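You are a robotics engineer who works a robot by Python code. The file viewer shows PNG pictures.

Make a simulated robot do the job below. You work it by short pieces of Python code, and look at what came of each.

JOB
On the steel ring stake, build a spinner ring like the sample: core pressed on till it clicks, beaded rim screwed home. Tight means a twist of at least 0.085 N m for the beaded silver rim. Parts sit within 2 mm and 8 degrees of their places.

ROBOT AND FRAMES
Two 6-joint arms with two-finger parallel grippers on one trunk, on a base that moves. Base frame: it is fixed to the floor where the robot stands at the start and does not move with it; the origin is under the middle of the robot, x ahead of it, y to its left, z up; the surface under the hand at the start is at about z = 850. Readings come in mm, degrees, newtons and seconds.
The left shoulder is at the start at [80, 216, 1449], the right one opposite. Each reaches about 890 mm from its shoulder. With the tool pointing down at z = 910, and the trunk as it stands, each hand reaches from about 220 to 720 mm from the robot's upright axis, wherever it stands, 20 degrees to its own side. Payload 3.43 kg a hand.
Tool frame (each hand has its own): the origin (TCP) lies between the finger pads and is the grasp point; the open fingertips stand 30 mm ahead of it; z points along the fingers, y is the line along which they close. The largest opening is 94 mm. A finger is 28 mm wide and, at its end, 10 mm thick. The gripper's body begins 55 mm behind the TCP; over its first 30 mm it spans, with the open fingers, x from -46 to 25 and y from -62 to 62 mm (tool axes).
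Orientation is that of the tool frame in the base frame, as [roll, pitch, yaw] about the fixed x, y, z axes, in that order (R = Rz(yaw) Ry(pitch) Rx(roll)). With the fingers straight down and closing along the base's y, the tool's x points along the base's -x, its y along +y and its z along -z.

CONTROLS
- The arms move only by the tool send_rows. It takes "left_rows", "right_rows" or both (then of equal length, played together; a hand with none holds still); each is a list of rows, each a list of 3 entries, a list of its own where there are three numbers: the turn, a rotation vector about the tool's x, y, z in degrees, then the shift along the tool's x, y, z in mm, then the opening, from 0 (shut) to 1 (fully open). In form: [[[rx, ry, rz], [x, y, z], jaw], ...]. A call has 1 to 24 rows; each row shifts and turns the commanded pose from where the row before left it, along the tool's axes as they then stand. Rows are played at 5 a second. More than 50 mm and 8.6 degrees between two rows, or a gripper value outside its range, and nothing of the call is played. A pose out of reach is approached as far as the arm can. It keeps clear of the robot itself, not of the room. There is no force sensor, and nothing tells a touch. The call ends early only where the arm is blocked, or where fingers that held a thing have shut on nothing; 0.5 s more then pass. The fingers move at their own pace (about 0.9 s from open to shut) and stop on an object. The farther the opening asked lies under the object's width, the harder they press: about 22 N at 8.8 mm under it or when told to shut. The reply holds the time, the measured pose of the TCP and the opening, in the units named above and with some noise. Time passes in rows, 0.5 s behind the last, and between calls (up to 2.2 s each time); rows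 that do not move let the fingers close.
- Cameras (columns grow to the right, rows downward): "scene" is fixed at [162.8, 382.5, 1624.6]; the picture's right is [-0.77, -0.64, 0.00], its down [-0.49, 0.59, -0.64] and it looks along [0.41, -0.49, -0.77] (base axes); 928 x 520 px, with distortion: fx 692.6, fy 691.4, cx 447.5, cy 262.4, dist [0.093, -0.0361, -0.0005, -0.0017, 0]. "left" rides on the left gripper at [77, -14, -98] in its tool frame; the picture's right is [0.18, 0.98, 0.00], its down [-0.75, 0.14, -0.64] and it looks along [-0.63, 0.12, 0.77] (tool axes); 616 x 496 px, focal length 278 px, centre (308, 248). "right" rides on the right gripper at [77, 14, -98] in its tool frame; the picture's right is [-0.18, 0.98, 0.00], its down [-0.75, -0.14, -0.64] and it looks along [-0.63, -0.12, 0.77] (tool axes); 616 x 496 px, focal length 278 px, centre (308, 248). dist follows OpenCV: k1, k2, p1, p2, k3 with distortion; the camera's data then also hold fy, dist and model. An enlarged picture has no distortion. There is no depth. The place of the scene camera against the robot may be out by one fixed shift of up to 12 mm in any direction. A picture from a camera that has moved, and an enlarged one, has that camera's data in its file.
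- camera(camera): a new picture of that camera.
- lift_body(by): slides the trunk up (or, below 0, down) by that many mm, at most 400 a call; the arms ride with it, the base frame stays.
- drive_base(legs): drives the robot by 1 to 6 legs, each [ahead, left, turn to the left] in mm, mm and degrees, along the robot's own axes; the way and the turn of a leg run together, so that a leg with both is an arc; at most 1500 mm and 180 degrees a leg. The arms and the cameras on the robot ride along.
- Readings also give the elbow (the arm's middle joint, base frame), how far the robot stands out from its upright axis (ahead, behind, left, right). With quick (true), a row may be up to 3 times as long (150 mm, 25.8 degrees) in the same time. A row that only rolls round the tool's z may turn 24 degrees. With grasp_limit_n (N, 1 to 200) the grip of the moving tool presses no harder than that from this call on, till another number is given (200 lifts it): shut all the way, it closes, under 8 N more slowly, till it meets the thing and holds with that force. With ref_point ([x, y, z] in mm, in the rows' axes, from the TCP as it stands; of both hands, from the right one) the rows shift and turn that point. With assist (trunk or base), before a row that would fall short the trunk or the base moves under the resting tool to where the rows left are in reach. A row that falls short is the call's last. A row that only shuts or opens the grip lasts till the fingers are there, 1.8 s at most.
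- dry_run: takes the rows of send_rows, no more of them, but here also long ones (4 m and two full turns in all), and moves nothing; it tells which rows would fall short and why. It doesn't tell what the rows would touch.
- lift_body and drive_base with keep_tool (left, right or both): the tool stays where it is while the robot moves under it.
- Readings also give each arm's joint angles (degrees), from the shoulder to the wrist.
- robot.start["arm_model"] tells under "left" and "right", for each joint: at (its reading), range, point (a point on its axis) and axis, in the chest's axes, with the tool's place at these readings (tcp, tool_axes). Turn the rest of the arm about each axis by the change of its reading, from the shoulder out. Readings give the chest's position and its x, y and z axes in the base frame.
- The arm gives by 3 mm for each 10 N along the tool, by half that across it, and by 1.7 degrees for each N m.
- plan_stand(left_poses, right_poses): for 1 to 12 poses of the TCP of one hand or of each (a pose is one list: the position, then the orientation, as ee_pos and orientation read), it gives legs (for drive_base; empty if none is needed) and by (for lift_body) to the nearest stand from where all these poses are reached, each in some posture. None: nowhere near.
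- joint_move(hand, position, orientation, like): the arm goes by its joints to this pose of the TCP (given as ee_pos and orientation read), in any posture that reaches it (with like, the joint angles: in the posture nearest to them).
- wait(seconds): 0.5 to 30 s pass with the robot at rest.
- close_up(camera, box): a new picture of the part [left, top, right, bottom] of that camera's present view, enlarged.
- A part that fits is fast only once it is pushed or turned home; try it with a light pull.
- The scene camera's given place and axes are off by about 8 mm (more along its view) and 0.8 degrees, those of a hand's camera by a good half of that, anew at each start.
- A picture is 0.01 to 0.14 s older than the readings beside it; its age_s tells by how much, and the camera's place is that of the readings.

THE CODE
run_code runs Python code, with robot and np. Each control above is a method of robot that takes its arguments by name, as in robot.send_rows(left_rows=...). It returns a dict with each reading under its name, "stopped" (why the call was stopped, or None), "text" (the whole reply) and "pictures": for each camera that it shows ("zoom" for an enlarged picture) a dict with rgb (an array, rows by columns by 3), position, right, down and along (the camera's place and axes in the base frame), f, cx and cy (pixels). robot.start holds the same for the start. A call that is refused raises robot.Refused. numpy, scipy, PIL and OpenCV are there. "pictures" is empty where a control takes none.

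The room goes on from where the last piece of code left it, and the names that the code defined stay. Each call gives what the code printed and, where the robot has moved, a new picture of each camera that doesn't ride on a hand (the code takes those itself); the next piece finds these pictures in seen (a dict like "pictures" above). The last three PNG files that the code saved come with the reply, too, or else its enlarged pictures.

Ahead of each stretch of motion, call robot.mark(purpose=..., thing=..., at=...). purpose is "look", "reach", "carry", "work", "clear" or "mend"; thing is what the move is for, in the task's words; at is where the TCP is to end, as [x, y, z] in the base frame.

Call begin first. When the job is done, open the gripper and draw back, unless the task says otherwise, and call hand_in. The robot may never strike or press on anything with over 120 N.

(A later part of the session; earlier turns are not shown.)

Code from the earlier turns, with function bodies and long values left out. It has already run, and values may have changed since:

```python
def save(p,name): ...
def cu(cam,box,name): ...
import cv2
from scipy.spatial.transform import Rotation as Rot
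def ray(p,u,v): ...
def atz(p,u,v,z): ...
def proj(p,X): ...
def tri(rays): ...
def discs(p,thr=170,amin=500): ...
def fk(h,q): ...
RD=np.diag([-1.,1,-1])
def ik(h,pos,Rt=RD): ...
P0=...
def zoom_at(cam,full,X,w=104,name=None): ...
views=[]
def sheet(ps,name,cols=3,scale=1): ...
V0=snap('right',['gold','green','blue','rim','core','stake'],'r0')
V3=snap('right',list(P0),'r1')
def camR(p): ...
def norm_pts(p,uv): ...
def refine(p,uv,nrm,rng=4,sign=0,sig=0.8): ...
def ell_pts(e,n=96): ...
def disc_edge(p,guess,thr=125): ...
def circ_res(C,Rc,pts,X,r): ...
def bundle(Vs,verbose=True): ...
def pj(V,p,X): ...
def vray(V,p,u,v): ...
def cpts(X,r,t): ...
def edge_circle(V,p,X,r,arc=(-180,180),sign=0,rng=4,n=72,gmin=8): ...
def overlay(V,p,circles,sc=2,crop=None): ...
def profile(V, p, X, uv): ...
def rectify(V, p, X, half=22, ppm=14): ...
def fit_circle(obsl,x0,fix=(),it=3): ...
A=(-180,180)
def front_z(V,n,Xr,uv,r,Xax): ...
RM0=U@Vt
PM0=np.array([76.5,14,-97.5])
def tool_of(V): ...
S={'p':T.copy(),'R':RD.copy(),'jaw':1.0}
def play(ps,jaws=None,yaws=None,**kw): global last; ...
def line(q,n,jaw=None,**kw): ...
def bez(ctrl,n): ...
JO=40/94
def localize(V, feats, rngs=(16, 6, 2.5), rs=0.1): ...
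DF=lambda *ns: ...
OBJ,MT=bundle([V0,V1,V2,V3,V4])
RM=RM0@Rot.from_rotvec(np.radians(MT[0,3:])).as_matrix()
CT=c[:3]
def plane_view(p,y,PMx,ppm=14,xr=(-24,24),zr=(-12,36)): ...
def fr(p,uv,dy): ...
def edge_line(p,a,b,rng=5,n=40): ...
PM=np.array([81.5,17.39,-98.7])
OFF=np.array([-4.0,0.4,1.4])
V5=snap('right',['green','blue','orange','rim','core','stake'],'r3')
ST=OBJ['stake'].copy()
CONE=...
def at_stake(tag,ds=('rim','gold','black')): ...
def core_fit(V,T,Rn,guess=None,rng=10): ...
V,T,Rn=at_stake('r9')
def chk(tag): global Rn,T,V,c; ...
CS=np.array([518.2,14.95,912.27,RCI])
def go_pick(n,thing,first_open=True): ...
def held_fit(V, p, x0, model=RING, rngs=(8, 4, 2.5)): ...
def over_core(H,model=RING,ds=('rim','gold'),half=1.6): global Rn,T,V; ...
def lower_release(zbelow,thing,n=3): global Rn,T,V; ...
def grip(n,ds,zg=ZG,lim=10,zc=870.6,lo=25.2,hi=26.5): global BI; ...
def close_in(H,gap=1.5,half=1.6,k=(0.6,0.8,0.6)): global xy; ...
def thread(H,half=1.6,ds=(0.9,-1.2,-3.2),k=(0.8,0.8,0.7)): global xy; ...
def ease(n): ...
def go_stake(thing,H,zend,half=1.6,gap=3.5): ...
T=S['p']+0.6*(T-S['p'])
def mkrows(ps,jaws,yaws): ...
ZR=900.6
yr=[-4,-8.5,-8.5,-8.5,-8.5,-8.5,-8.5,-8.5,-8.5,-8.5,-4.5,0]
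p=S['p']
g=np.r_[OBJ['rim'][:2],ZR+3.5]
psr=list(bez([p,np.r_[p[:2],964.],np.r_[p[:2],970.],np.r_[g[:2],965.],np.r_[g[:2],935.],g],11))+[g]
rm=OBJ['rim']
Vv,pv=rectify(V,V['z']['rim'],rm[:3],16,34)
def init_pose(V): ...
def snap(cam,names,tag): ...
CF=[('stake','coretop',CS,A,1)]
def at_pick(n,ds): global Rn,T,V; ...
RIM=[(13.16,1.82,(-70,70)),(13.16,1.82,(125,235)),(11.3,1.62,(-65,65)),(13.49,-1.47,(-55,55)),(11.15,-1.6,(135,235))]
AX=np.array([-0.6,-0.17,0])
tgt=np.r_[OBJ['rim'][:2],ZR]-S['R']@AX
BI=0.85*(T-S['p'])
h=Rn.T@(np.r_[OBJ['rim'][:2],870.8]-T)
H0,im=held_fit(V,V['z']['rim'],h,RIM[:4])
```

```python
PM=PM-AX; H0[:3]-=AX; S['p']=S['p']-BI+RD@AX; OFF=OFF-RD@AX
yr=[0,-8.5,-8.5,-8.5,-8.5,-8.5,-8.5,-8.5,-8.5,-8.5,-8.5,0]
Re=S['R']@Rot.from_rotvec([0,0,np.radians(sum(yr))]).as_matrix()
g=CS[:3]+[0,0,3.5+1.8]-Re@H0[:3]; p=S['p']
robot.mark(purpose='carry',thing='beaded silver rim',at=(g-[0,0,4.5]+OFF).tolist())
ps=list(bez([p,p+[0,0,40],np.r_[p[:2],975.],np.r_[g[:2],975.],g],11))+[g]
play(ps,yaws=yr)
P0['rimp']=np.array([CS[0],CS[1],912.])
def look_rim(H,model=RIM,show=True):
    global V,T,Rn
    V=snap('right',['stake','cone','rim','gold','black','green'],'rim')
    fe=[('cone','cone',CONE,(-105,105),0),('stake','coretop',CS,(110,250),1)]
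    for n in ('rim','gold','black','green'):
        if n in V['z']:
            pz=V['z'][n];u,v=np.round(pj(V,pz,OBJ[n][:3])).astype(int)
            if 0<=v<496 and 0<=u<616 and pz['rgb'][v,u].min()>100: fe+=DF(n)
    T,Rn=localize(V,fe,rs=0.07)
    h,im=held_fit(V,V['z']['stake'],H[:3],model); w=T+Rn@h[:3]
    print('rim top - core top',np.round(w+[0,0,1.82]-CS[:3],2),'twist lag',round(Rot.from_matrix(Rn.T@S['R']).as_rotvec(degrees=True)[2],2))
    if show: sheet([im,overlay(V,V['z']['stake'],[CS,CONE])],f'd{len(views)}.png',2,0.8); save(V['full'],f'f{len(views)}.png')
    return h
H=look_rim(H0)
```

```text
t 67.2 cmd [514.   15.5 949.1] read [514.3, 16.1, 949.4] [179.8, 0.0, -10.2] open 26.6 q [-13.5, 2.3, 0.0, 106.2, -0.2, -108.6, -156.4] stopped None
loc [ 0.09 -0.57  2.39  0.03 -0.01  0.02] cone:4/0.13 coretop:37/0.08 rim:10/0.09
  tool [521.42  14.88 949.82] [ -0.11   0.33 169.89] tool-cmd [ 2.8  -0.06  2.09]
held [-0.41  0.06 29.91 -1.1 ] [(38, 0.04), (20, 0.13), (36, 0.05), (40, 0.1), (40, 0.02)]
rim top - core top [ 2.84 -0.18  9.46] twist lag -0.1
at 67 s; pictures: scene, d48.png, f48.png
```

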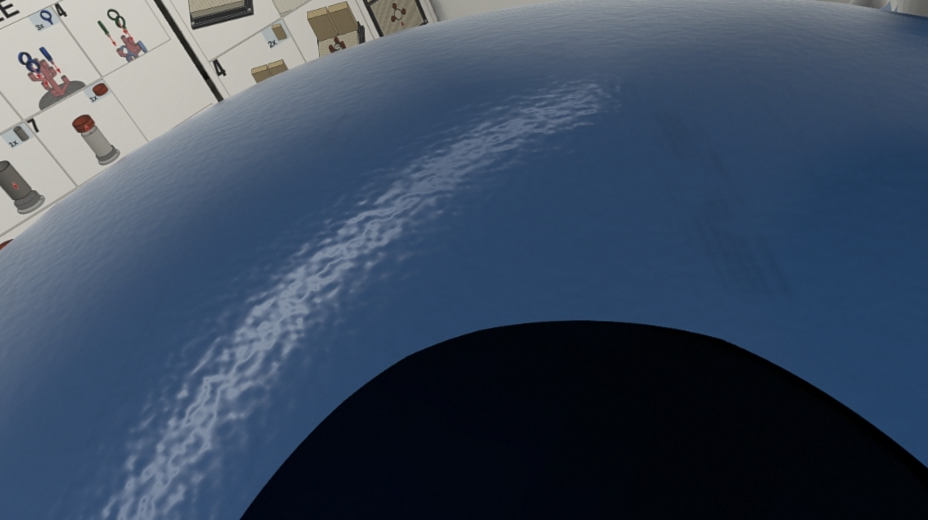

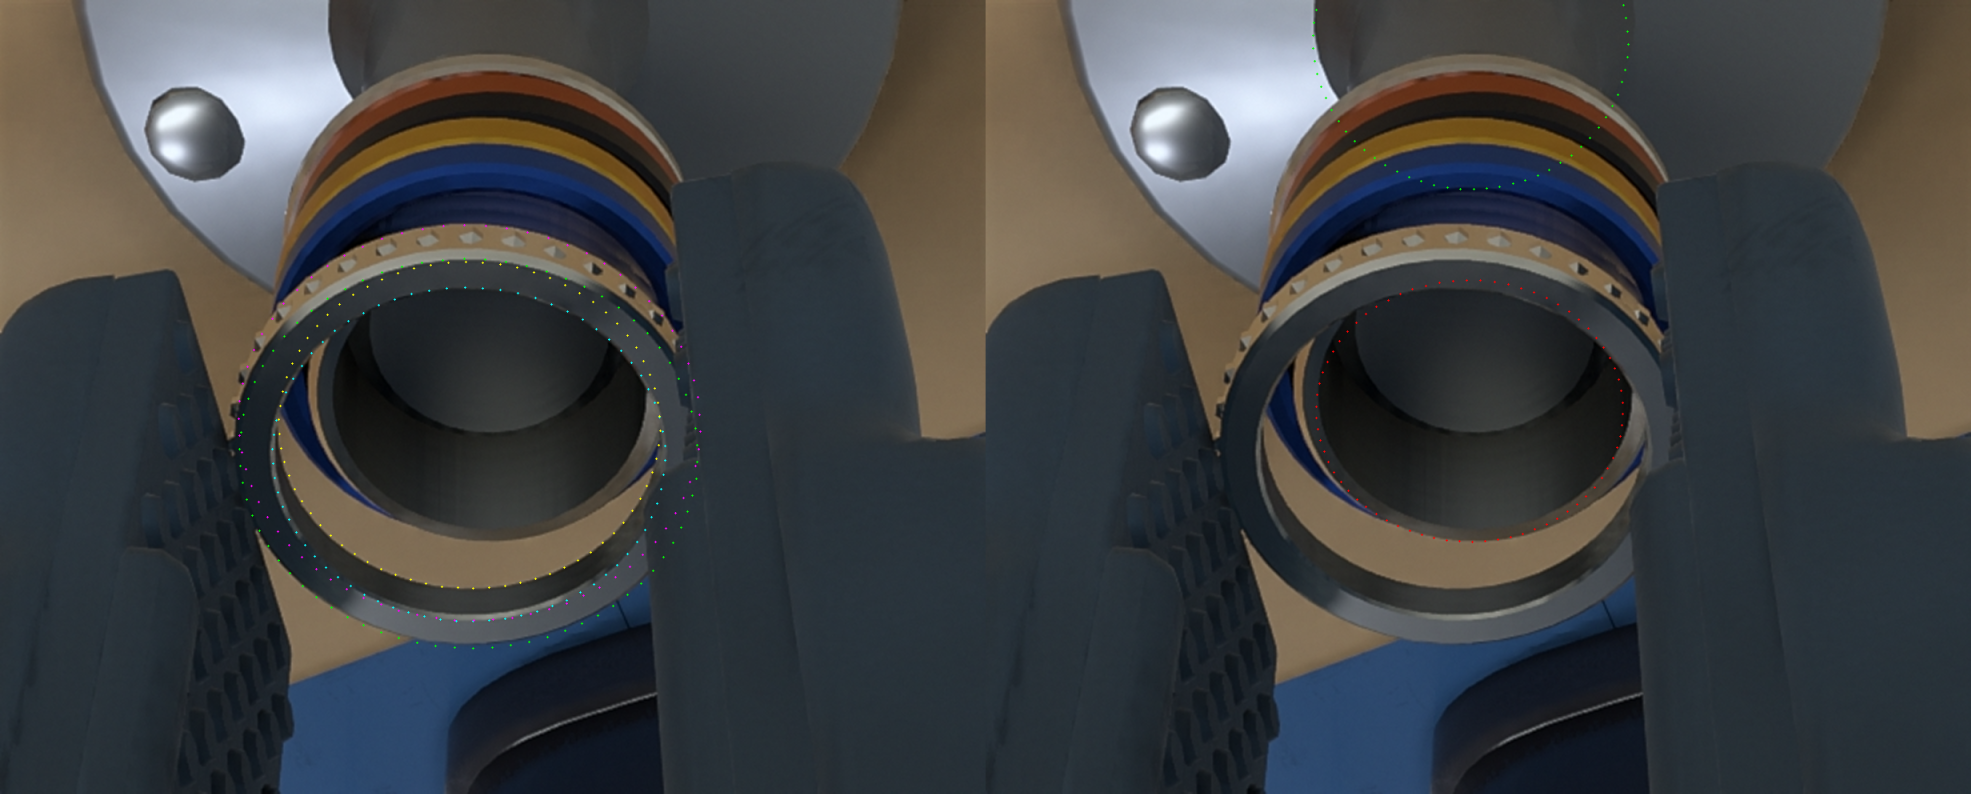

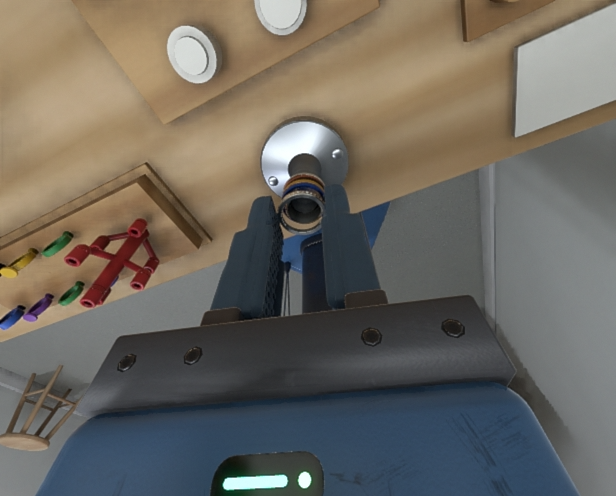

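```python
import io,contextlib
POST={n:np.r_[OBJ[n][:2],869.0,12.4] for n in ('rim','gold','black','orange','blue')}
POST['cpost']=np.r_[CT[:2],869.0,12.4]; P0['cpost']=np.r_[CT[:2],870.]
Vs=[v for v in views if v['tag'] in('blue','rim') and 'black' in v['z'] and 'black' in v.get('e',{})]
pc=fit_circle([(v,v['z']['black'],(-110,110),-1,5) for v in Vs],POST['black']);print(len(Vs),pc,POST['black'])
for k in POST: POST[k][2:]=pc[0][2:]
_init=init_pose
def robust_loc(V,fe,rs=0.07):
    global init_pose
    best=None
    for d in [(0,0,0),(.8,0,0),(-.8,0,0),(0,.8,0),(0,-.8,0),(.8,.8,0),(-.8,.8,0),(.8,-.8,0),(-.8,-.8,0),(1.6,0,0),(-1.6,0,0),(0,1.6,0),(0,-1.6,0)]:
        def init_pose(V,d=d): _init(V);V['C']=V['C']+d
        buf=io.StringIO()
        with contextlib.redirect_stdout(buf): T,R=localize(V,fe,rngs=(7,4,2.5),rs=rs)
        sc=sum(len(e) for e in V['e'].values())
        if best is None or sc>best[0]: best=(sc,V['C'].copy(),V['R'].copy(),buf.getvalue())
    init_pose=_init; V['C'],V['R']=best[1:3]; print(best[3],end=''); return tool_of(V)
def look_rim(H,model=RIM,show=True,rngs=(4,2.5),carc=(80,280)):
    global V,T,Rn
    V=snap('right',['stake','cone','rim','cpost','gold','black','green'],'rim2')
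    fe=[('cone','cone',CONE,(-105,105),0),('stake','coretop',CS,carc,0),('stake','staketop',ST,(100,260),-1)]
    for n in ('rim','cpost','gold','black','green'):
        if n in V['z']:
            pz=V['z'][n];u,v=np.round(pj(V,pz,P0[n][:3])).astype(int)
            if 0<=v<496 and 0<=u<616 and pz['rgb'][v,u].min()>100: fe+=DF(n) if n=='green' else [(n,'p'+n,POST[n],(-140,140),-1)]
    T,Rn=robust_loc(V,fe)
    h,im=held_fit(V,V['z']['stake'],H[:3],model,rngs); w=T+Rn@h[:3]
    print('rim top - core top',np.round(w+[0,0,1.82]-CS[:3],2),'twist lag',round(Rot.from_matrix(Rn.T@S['R']).as_rotvec(degrees=True)[2],2))
    if show: sheet([im,overlay(V,V['z']['stake'],[CS,CONE,ST])],f'd{len(views)}.png',2,0.8)
    return h
H=look_rim(H0)
```

```text
4 (array([656.29784262, -29.30150766, 869.02290456,  12.4055305 ]), 0.025, 288) [656.30199714 -29.27905042 869.          12.4       ]
loc [-0.56  0.64 -0.17  0.    0.07 -0.07] cone:64/0.02 coretop:59/0.02 staketop:72/0.02 prim:43/0.03 pcpost:72/0.03
  tool [519.09  16.17 947.34] [ -0.     0.37 169.81] tool-cmd [ 0.47  1.23 -0.38]
held [-0.4   0.06 29.9  -1.1 ] [(38, 0.04), (22, 0.13), (36, 0.05), (40, 0.1), (40, 0.02)]
rim top - core top [0.48 1.1  6.99] twist lag -0.19
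at 67 s; pictures: d49.png
```

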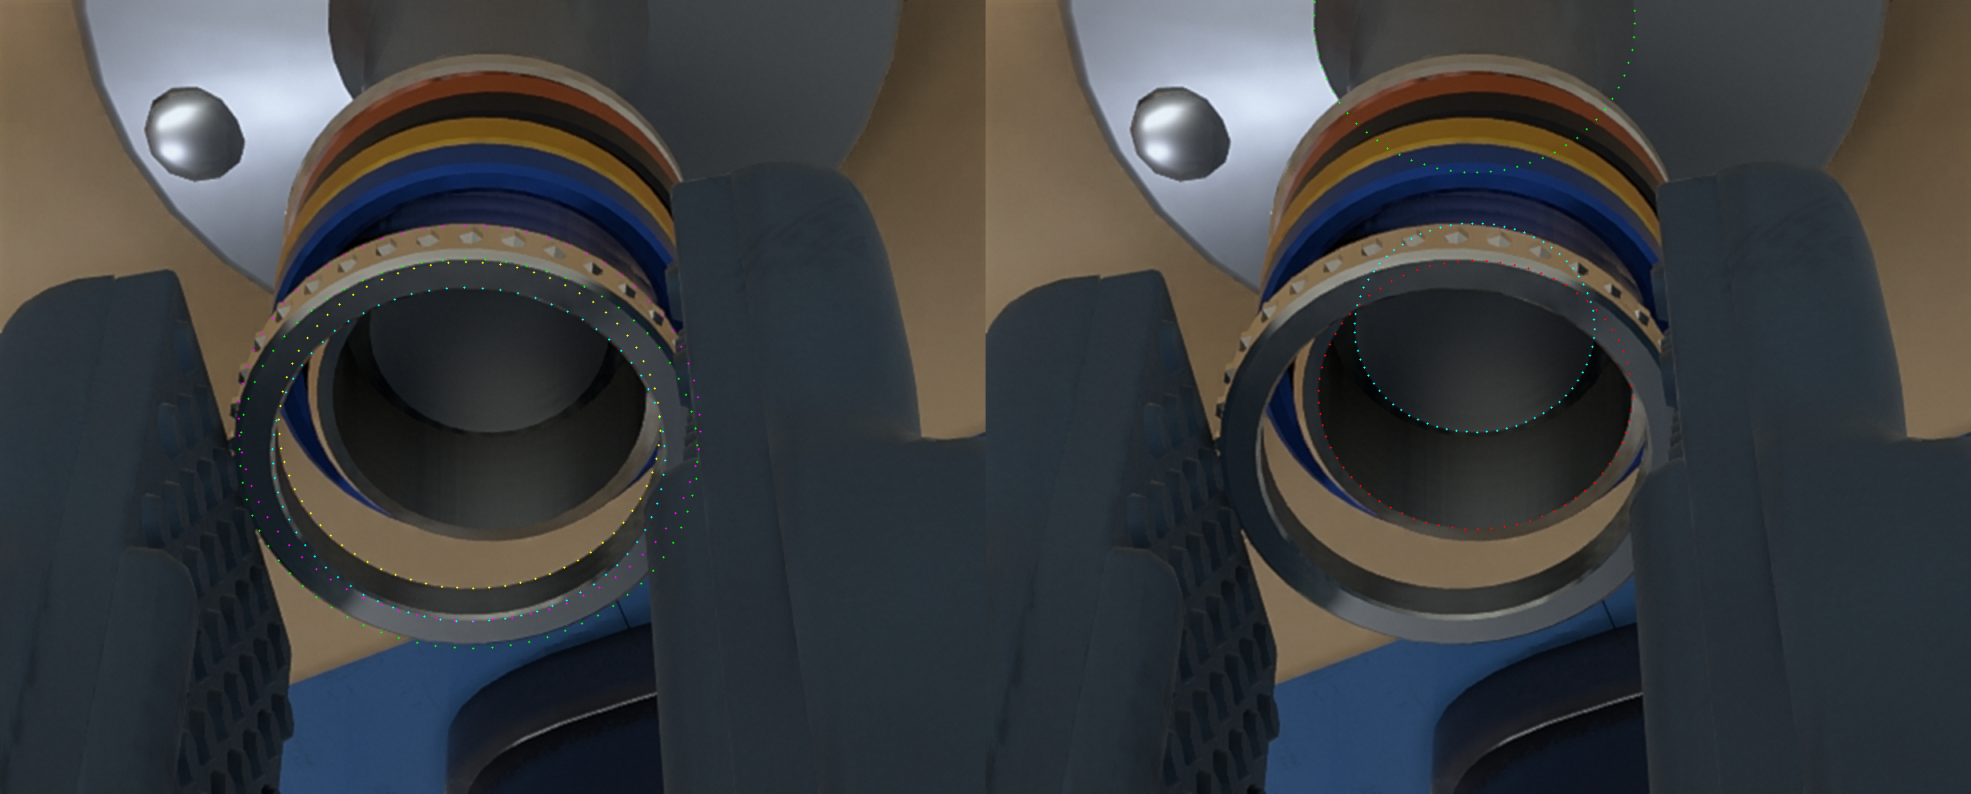

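```python
RIM=RIM[:4]
S['p']=S['p']+np.array([0.9,0.65,0.5])*(T-S['p'])
def rim_pose(dz,R=None): return CS[:3]+[0,0,dz-1.82]-(S['R'] if R is None else R)@H0[:3]
play([rim_pose(d) for d in (5.6,4.2,2.8,1.8,1.6)])
H=look_rim(H0,RIM)
```

```text
t 68.2 cmd [514.   15.5 943.6] read [514.2, 15.6, 944.1] [179.8, 0.0, -10.3] open 26.6 q [-13.4, 2.2, 0.0, 105.6, -0.3, -107.8, -156.3] stopped None
loc [-0.54  0.7  -0.31  0.06  0.01  0.04] cone:55/0.02 coretop:62/0.02 staketop:72/0.02 prim:42/0.03 pcpost:72/0.03
  tool [518.98  15.03 943.11] [  0.01   0.39 169.63] tool-cmd [0.36 0.09 0.9 ]
held [-0.4   0.09 29.87  0.46] [(34, 0.04), (39, 0.07), (33, 0.05), (40, 0.03)]
rim top - core top [ 0.35 -0.07  2.79] twist lag -0.37
at 68 s; pictures: scene, d50.png
```

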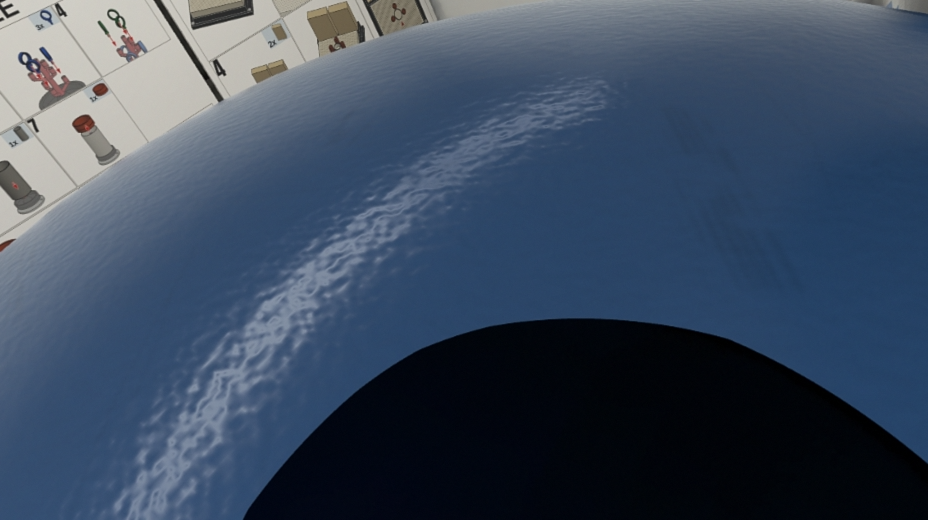

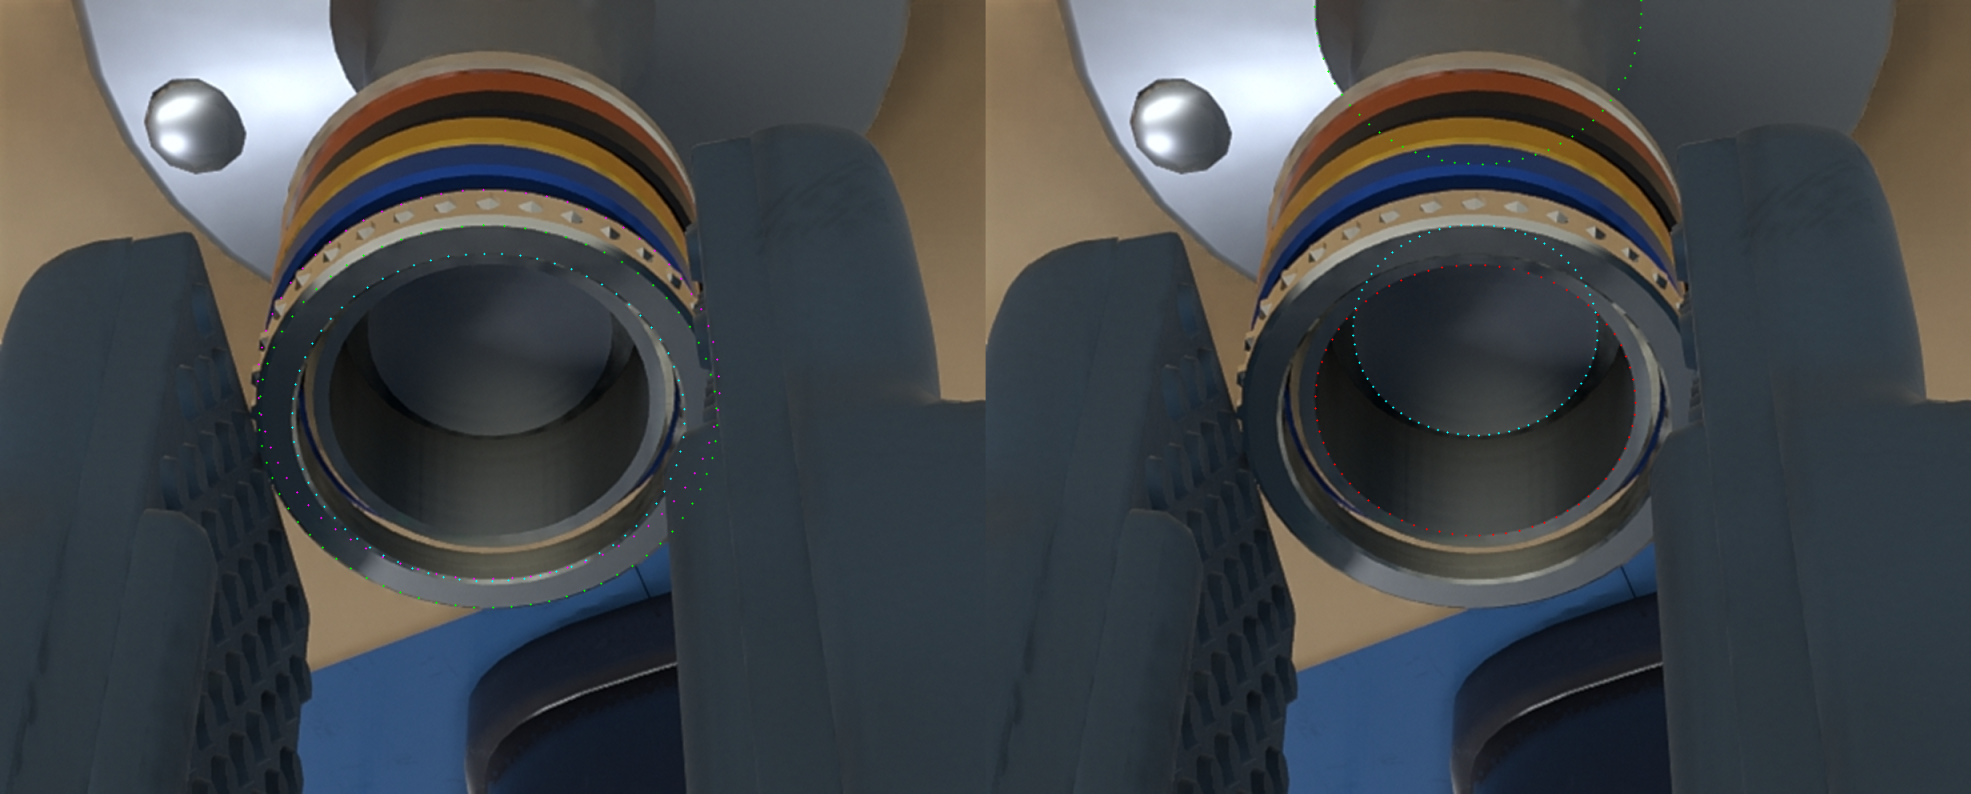

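```python
H0[:3]=[-0.4,0.07,30.0]
strips=[]
def strip(V,h):
    W={'C':PM,'R':RM};p=V['z']['stake'];a=np.radians(np.arange(-50,70,0.1));z=np.arange(-2.2,2.2,0.04)
    Aa,Z=np.meshgrid(a,z);X=np.stack([h[0]+13.6*np.cos(Aa),h[1]+13.6*np.sin(Aa),h[2]+Z],-1)
    uv=pj(W,p,X).astype(np.float32);im=cv2.remap(np.asarray(p['rgb']).astype(np.uint8),uv[...,0],uv[...,1],cv2.INTER_CUBIC)
    im[:12,::100]=(255,0,0); strips.append(im); sheet(strips[-8:],f's{len(strips)}.png',1)
strip(V,H)
def screw(angs,dz0,dz1,**kw):
    R=S['R'].copy();ps=[];tot=np.cumsum(angs)/max(abs(sum(angs)),1e-9)
    for a,t in zip(angs,abs(tot)):
        R=R@Rot.from_rotvec([0,0,np.radians(a)]).as_matrix(); ps.append(rim_pose(dz0+(dz1-dz0)*t,R))
    play(ps,yaws=angs,**kw)
S['p']=S['p']+[0.25,0,0]
robot.mark(purpose='work',thing='beaded silver rim',at=(rim_pose(0)+OFF).tolist())
try: screw([8,14,18,18,18,14],1.5,0.9)
except robot.Refused as e: print('refused',e)
else:
    H=look_rim(H0,RIM); strip(V,H)
```

```text
t 69.8 cmd [513.6  15.1 942.8] read [514.6, 14.4, 944.0] [-179.7, 0.3, -99.9] open 26.3 q [-13.1, 1.8, 0.0, 105.9, 0.1, -107.4, -67.0] stopped None
loc [-0.05  0.16  0.35  0.05  0.11  0.21] cone:68/0.02 coretop:72/0.04 staketop:72/0.02 prim:72/0.03 pcpost:48/0.03 pgold:71/0.03 pblack:72/0.03 green:72/0.03
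  tool [518.02  14.26 942.51] [-0.06 -0.28 80.3 ] tool-cmd [-0.18 -0.28  1.16]
held [-0.49  0.1  29.73  0.44] [(39, 0.01), (40, 0.03), (38, 0.14), (40, 0.03)]
rim top - core top [-0.08 -0.13  2.33] twist lag 0.3
at 70 s; pictures: scene, s1.png, d51.png, s2.png
```

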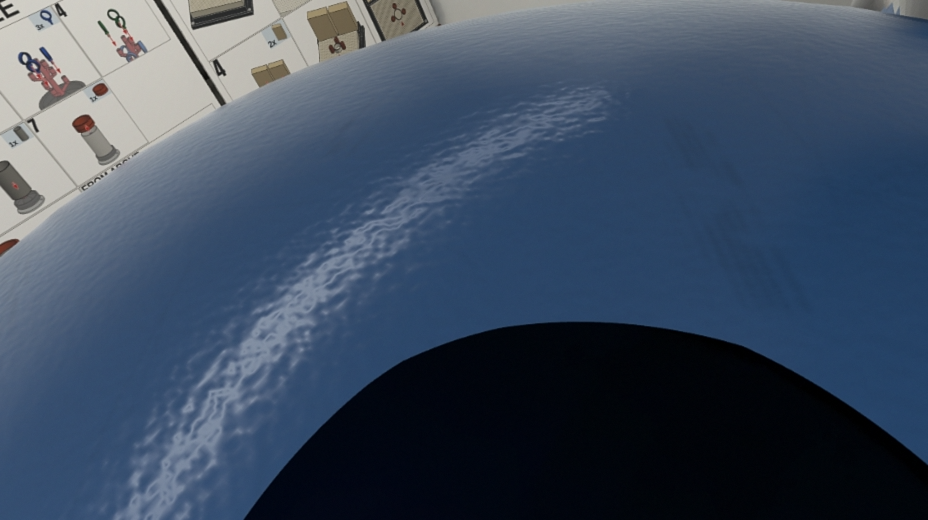

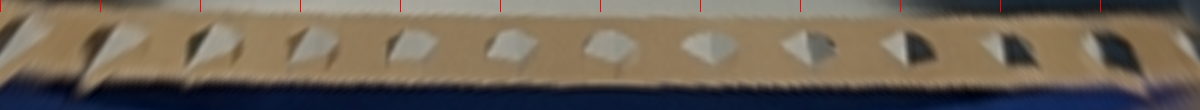

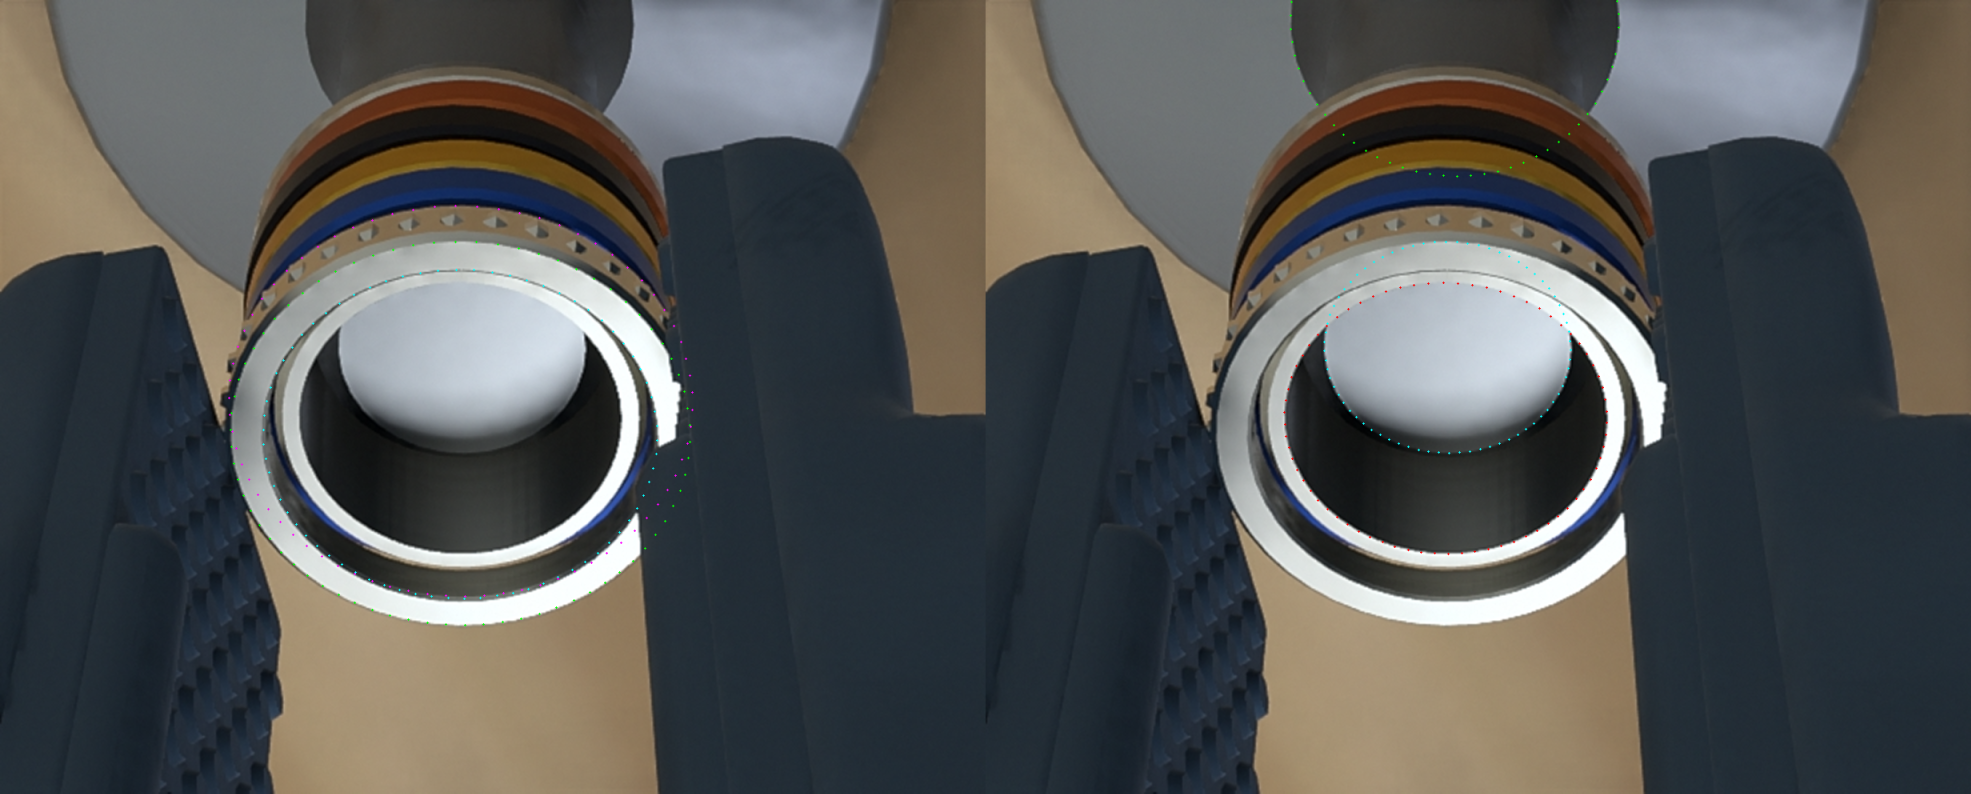

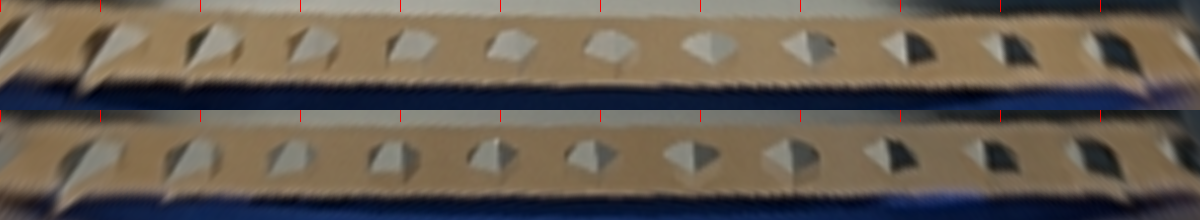

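```python
H0[:3]=[-0.45,0.08,29.8]
screw([10,20,22,22,22,14],1.1,0.7)
H=look_rim(H0,RIM); strip(V,H)
```

```text
t 71.4 cmd [513.2  15.7 942.4] read [513.5, 15.7, 944.3] [-179.7, -0.1, 150.0] open 26.3 q [-13.3, 2.0, 0.0, 105.6, -0.1, -107.7, 43.3] stopped None
loc [-1.2  -0.98  0.26 -0.04 -0.09  0.03] cone:72/0.02 coretop:15/0.16 staketop:72/0.02 pcpost:72/0.02 pgold:72/0.03 green:72/0.02
  tool [517.37  15.11 941.38] [ -0.17   0.15 -29.95] tool-cmd [-0.4   0.    0.43]
held [-0.64 -0.08 29.65 -2.63] [(32, 0.07), (29, 0.02), (7, 0.08), (31, 0.11)]
rim top - core top [-0.41 -0.29  1.29] twist lag 0.05
at 71 s; pictures: scene, d52.png, s3.png
```

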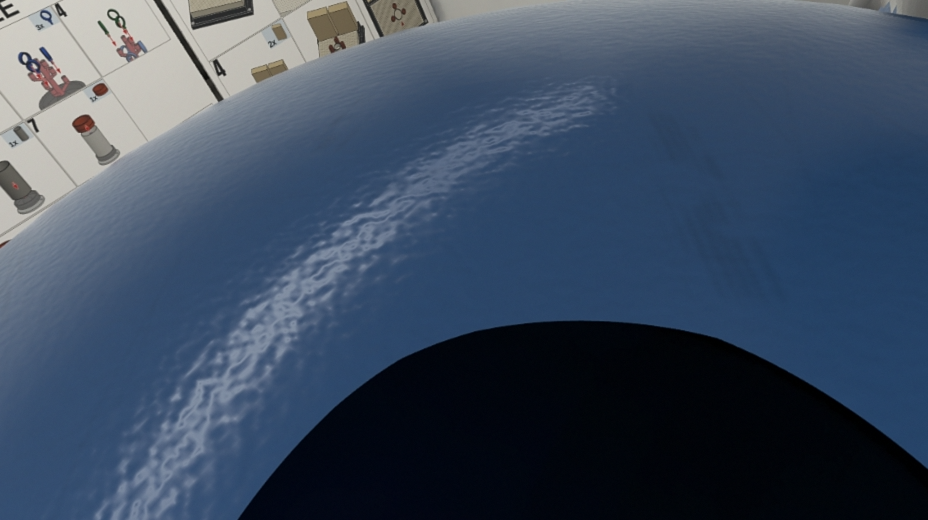

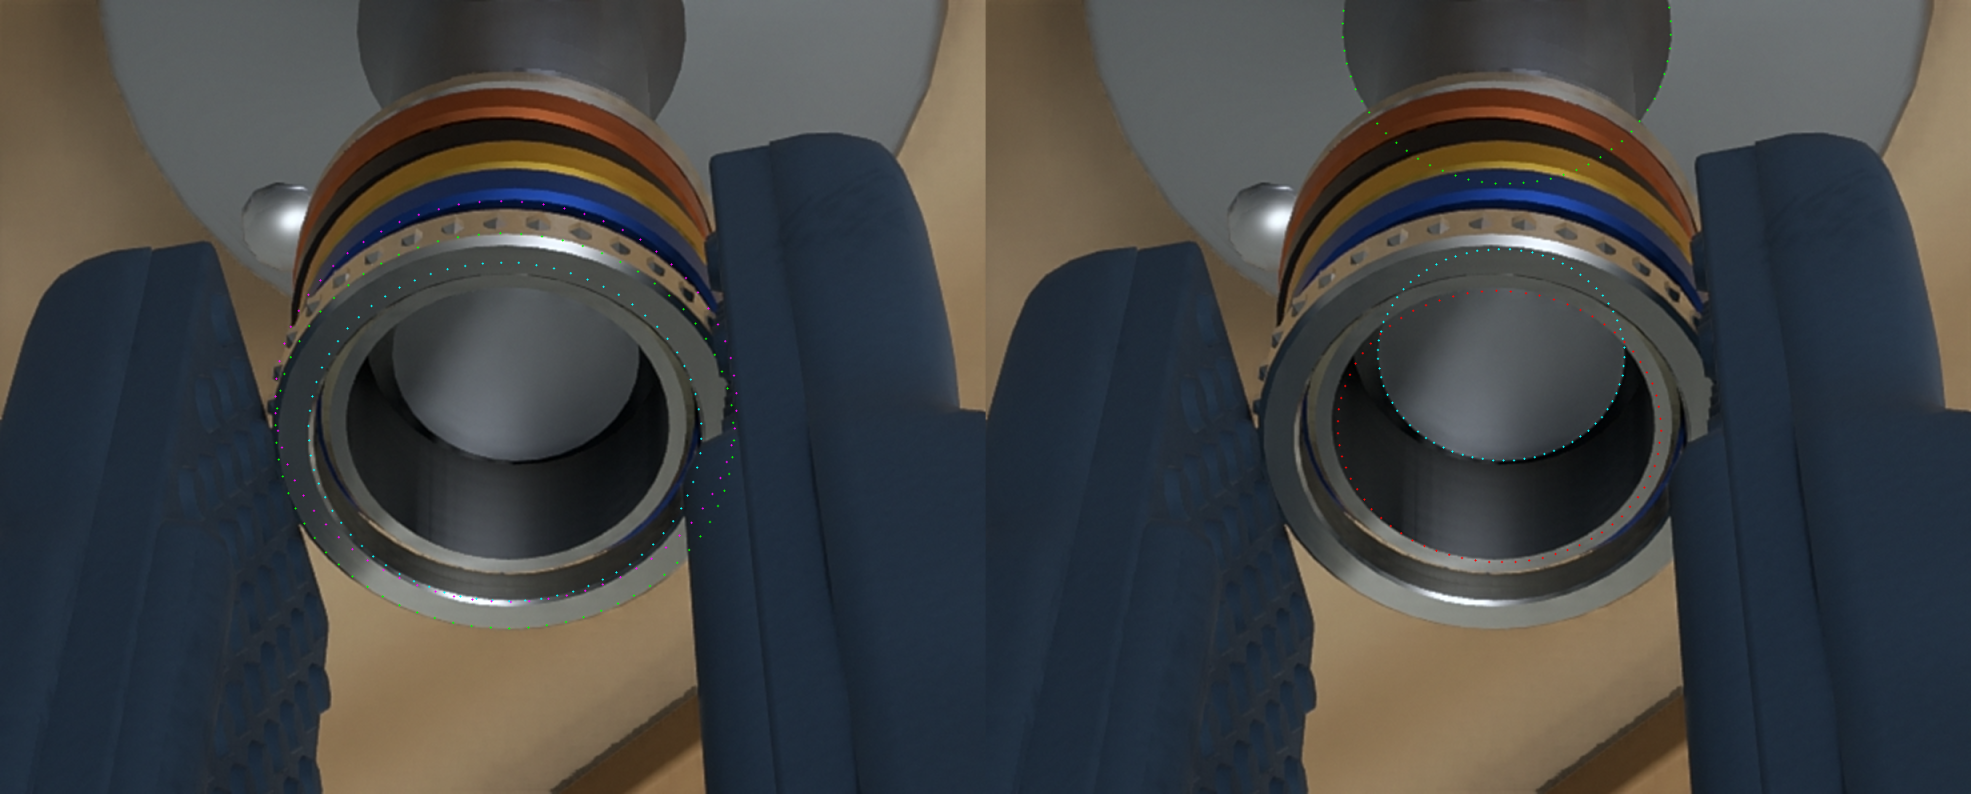

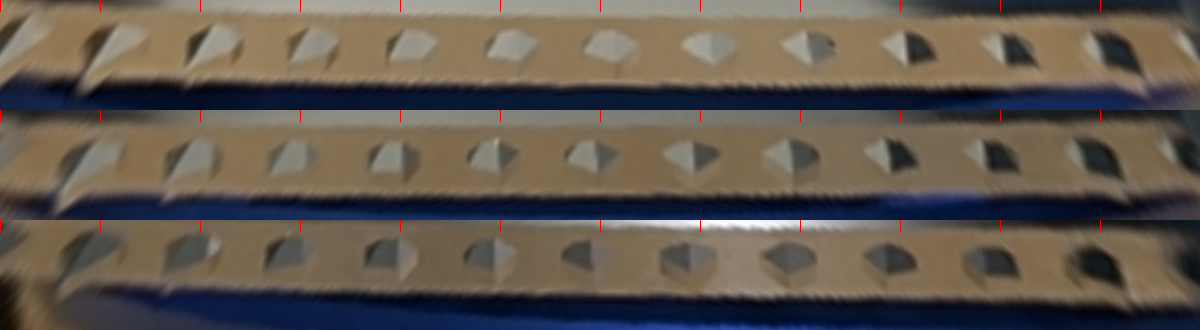

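```python
def rel(V,g=2.0):
    p=V['z']['stake']
    c,e,n=fit_circle([(V,p,A,1,6)],CS,fix=(3,));print('core top',np.round(c-CS,2)[:3],e,n)
    best=None
    for dz in np.arange(-0.5,3.3,0.25):
        X=np.r_[c[:2],c[2]+dz]
        sc=0
        for r_,d_,arc in ((13.49,-3.29,(-55,55)),(13.16,0,(100,235)),(11.33,0,(100,235))):
            E=edge_circle(V,p,X+[0,0,d_],r_,arc,0,3,40,4); sc+=(abs(circ_res(V['C'],V['R'],E,X+[0,0,d_],r_))<0.1).sum()
        if best is None or sc>best[0]: best=(sc,dz)
    a=fit_circle([(V,p,(-55,55),0,3)],np.r_[c[:2],c[2]+best[1]-3.29,13.49],fix=(0,1,3))
    b=fit_circle([(V,p,(125,235),0,2.5)],np.r_[c[:2],c[2]+best[1],13.16],fix=(0,1,3))
    print('rim proud',best,round(a[0][2]+3.29-c[2],2),round(b[0][2]-c[2],2))
    return c,(a[0][2]+3.29+b[0][2])/2-c[2]
ims=[]
for v in views[-3:]:
    c,pr_=rel(v)
    Vv,pv=rectify(v,v['z']['stake'],CS[:3]-[0,0,5],18,20)
    ims.append(overlay(Vv,pv,[CS,[CS[0],CS[1],895.4,13.06],np.r_[c[:2],c[2]+pr_,13.16]],1))
sheet(ims,'g1.png',3)
```

```text
core top [ 0.12 -0.02  0.12] 0.01 58
rim proud (np.int64(69), np.float64(2.25)) 2.27 2.35
core top [-0.    0.04 -0.12] 0.014 69
rim proud (np.int64(111), np.float64(2.25)) 2.08 2.17
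core top [-0.33 -0.18 -0.13] 0.011 61
rim proud (np.int64(76), np.float64(2.0)) 1.87 1.88
at 71 s; pictures: none, as the robot has not moved
```

View /workdir/runs/start0/g1.png

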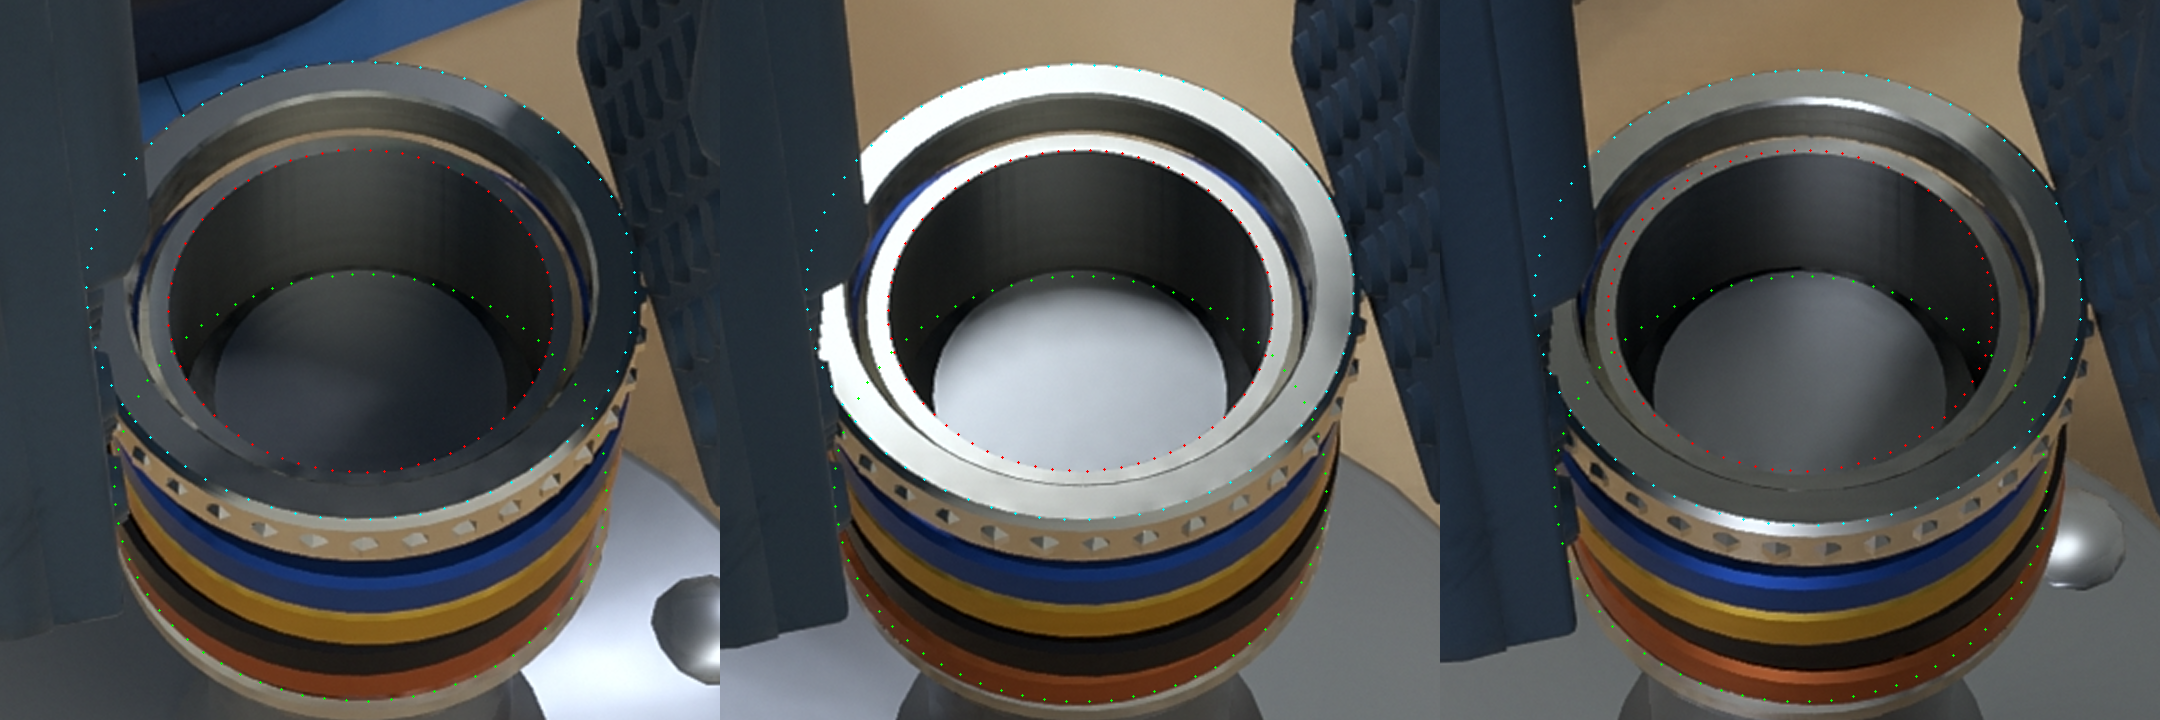

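```python
def facets(V,Ns=(24,28,32,36,40,48,64)):
    p=V['z']['stake'];c,_,_=fit_circle([(V,p,A,1,6)],CS,fix=(3,))
    E=edge_circle(V,p,c,c[3],A,1,2.5,720,10); d=E@V['R'].T;Q=V['C'][:2]+d[:,:2]*((c[2]-V['C'][2])/d[:,2])[:,None]-c[:2]
    r=np.linalg.norm(Q,axis=1)-c[3];a=np.arctan2(Q[:,1],Q[:,0]);ok=abs(r)<0.08;r=r[ok]-r[ok].mean();a=a[ok]
    out=[(N,round(2*abs(np.mean(r*np.exp(1j*N*a))),4),round(np.degrees(np.angle(np.mean(r*np.exp(1j*N*a))))/N,2)) for N in Ns]
    b=max(out,key=lambda t:t[1]);return np.round(c-CS,2)[:3],b[0],float(b[1]),float(b[2])
for v in views:
    if v['tag'] in('p5','rel','rim2') or (v['tag']=='rim' and 'coretop' in v['e'] and 'black' in v['z']):
        try: print(v['tag'],facets(v))
        except Exception as e: print(v['tag'],e)
```

```text
p5 (array([ 0.  , -0.01,  0.  ]), 48, 0.008, -3.08)
rel (array([ 0.05,  0.02, -0.02]), 48, 0.0056, -3.06)
rel (array([ 0.02,  0.03, -0.02]), 48, 0.0071, -3.06)
rel (array([ 0.05,  0.14, -0.13]), 48, 0.0086, -3.08)
rel (array([-0.01,  0.03, -0.03]), 48, 0.0085, -3.22)
rim (array([-0.1 ,  0.16, -0.15]), 48, 0.0075, -3.44)
rim (array([-0.11,  0.15, -0.16]), 48, 0.009, -3.52)
rim2 (array([-0.15,  0.08, -0.24]), 48, 0.0062, -2.3)
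rim2 (array([ 0.12, -0.02,  0.12]), 48, 0.0086, -3.22)
rim2 (array([-0.  ,  0.04, -0.12]), 48, 0.0079, -3.43)
rim2 (array([-0.33, -0.18, -0.13]), 48, 0.0061, -3.74)
at 71 s; pictures: none, as the robot has not moved
```

```python
H0[:3]=[-0.55,0.05,29.2]
S['p']=S['p']+[-0.35,-0.15,0]
screw([12,22,24,24,22,16],1.35,1.2)
def look(show=True,tag='rim3'):
    global V,T,Rn
    V=snap('right',['stake','cone','rim','cpost','gold','black','green'],tag)
    fe=[('cone','cone',CONE,(-105,105),0),('stake','staketop',ST,(100,260),-1)]
    for n in ('rim','cpost','gold','black','green'):
        if n in V['z']:
            pz=V['z'][n];u,v=np.round(pj(V,pz,P0[n][:3])).astype(int)
            if 0<=v<496 and 0<=u<616 and pz['rgb'][v,u].min()>100: fe+=DF(n) if n=='green' else [(n,'p'+n,POST[n],(-140,140),-1)]
    T,Rn=robust_loc(V,fe); c,pr_=rel(V); print('facets',facets(V))
    h=Rn.T@(np.r_[c[:2],c[2]+pr_-1.82]-T); print('rim in tool',np.round(h,2),'twist lag',round(Rot.from_matrix(Rn.T@S['R']).as_rotvec(degrees=True)[2],2))
    Vv,pv=rectify(V,V['z']['stake'],CS[:3]-[0,0,5],18,20)
    return h,pr_,overlay(Vv,pv,[CS,ST,np.r_[c[:2],c[2]+pr_,13.16]],1)
h,pr_,i1=look(); strip(V,h)
play([S['p']],jaws=[34/94])
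h,pr_,i2=look(); strip(V,h)
sheet([i1,i2],'g2.png',2)
```

```text
t 72.9 cmd [514.1  15.8 942.2] read [513.1, 15.4, 942.7] [-179.9, -0.1, 30.1] open 26.3 q [-13.1, 1.9, 0.0, 105.6, 0.2, -107.4, 163.2] stopped None
loc [-1.78  0.01 -1.59 -0.09  0.03  0.11] cone:72/0.02 staketop:72/0.01 prim:72/0.03 pcpost:45/0.02
  tool [518.36  14.88 941.27] [   0.03    0.28 -150.09] tool-cmd [-0.29 -0.39  0.42]
core top [-0.49 -0.37 -0.22] 0.011 61
rim proud (np.int64(81), np.float64(1.75)) 1.78 1.75
facets (array([-0.49, -0.37, -0.22]), 48, 0.0068, 1.75)
rim in tool [-0.75  0.04 29.27] twist lag -0.09
t 73.9 cmd [514.1  15.8 942.2] read [512.6, 14.0, 941.7] [179.8, -0.2, 29.8] open 34.2 q [-13.2, 1.7, 0.0, 105.7, -0.1, -107.2, 163.3] stopped None
loc [-0.94 -0.33 -1.46 -0.01  0.09  0.06] cone:72/0.02 staketop:72/0.01 prim:72/0.03 pcpost:43/0.02
  tool [517.64  14.41 940.61] [   0.25   -0.21 -150.09] tool-cmd [-1.01 -0.86 -0.24]
core top [-0.17 -0.28 -0.01] 0.013 59
rim proud (np.int64(67), np.float64(1.75)) 1.77 1.8
facets (array([-0.17, -0.28, -0.01]), 48, 0.0069, 2.19)
rim in tool [ 0.4  -0.14 28.39] twist lag -0.09
at 74 s; pictures: scene, s4.png, s5.png, g2.png
```

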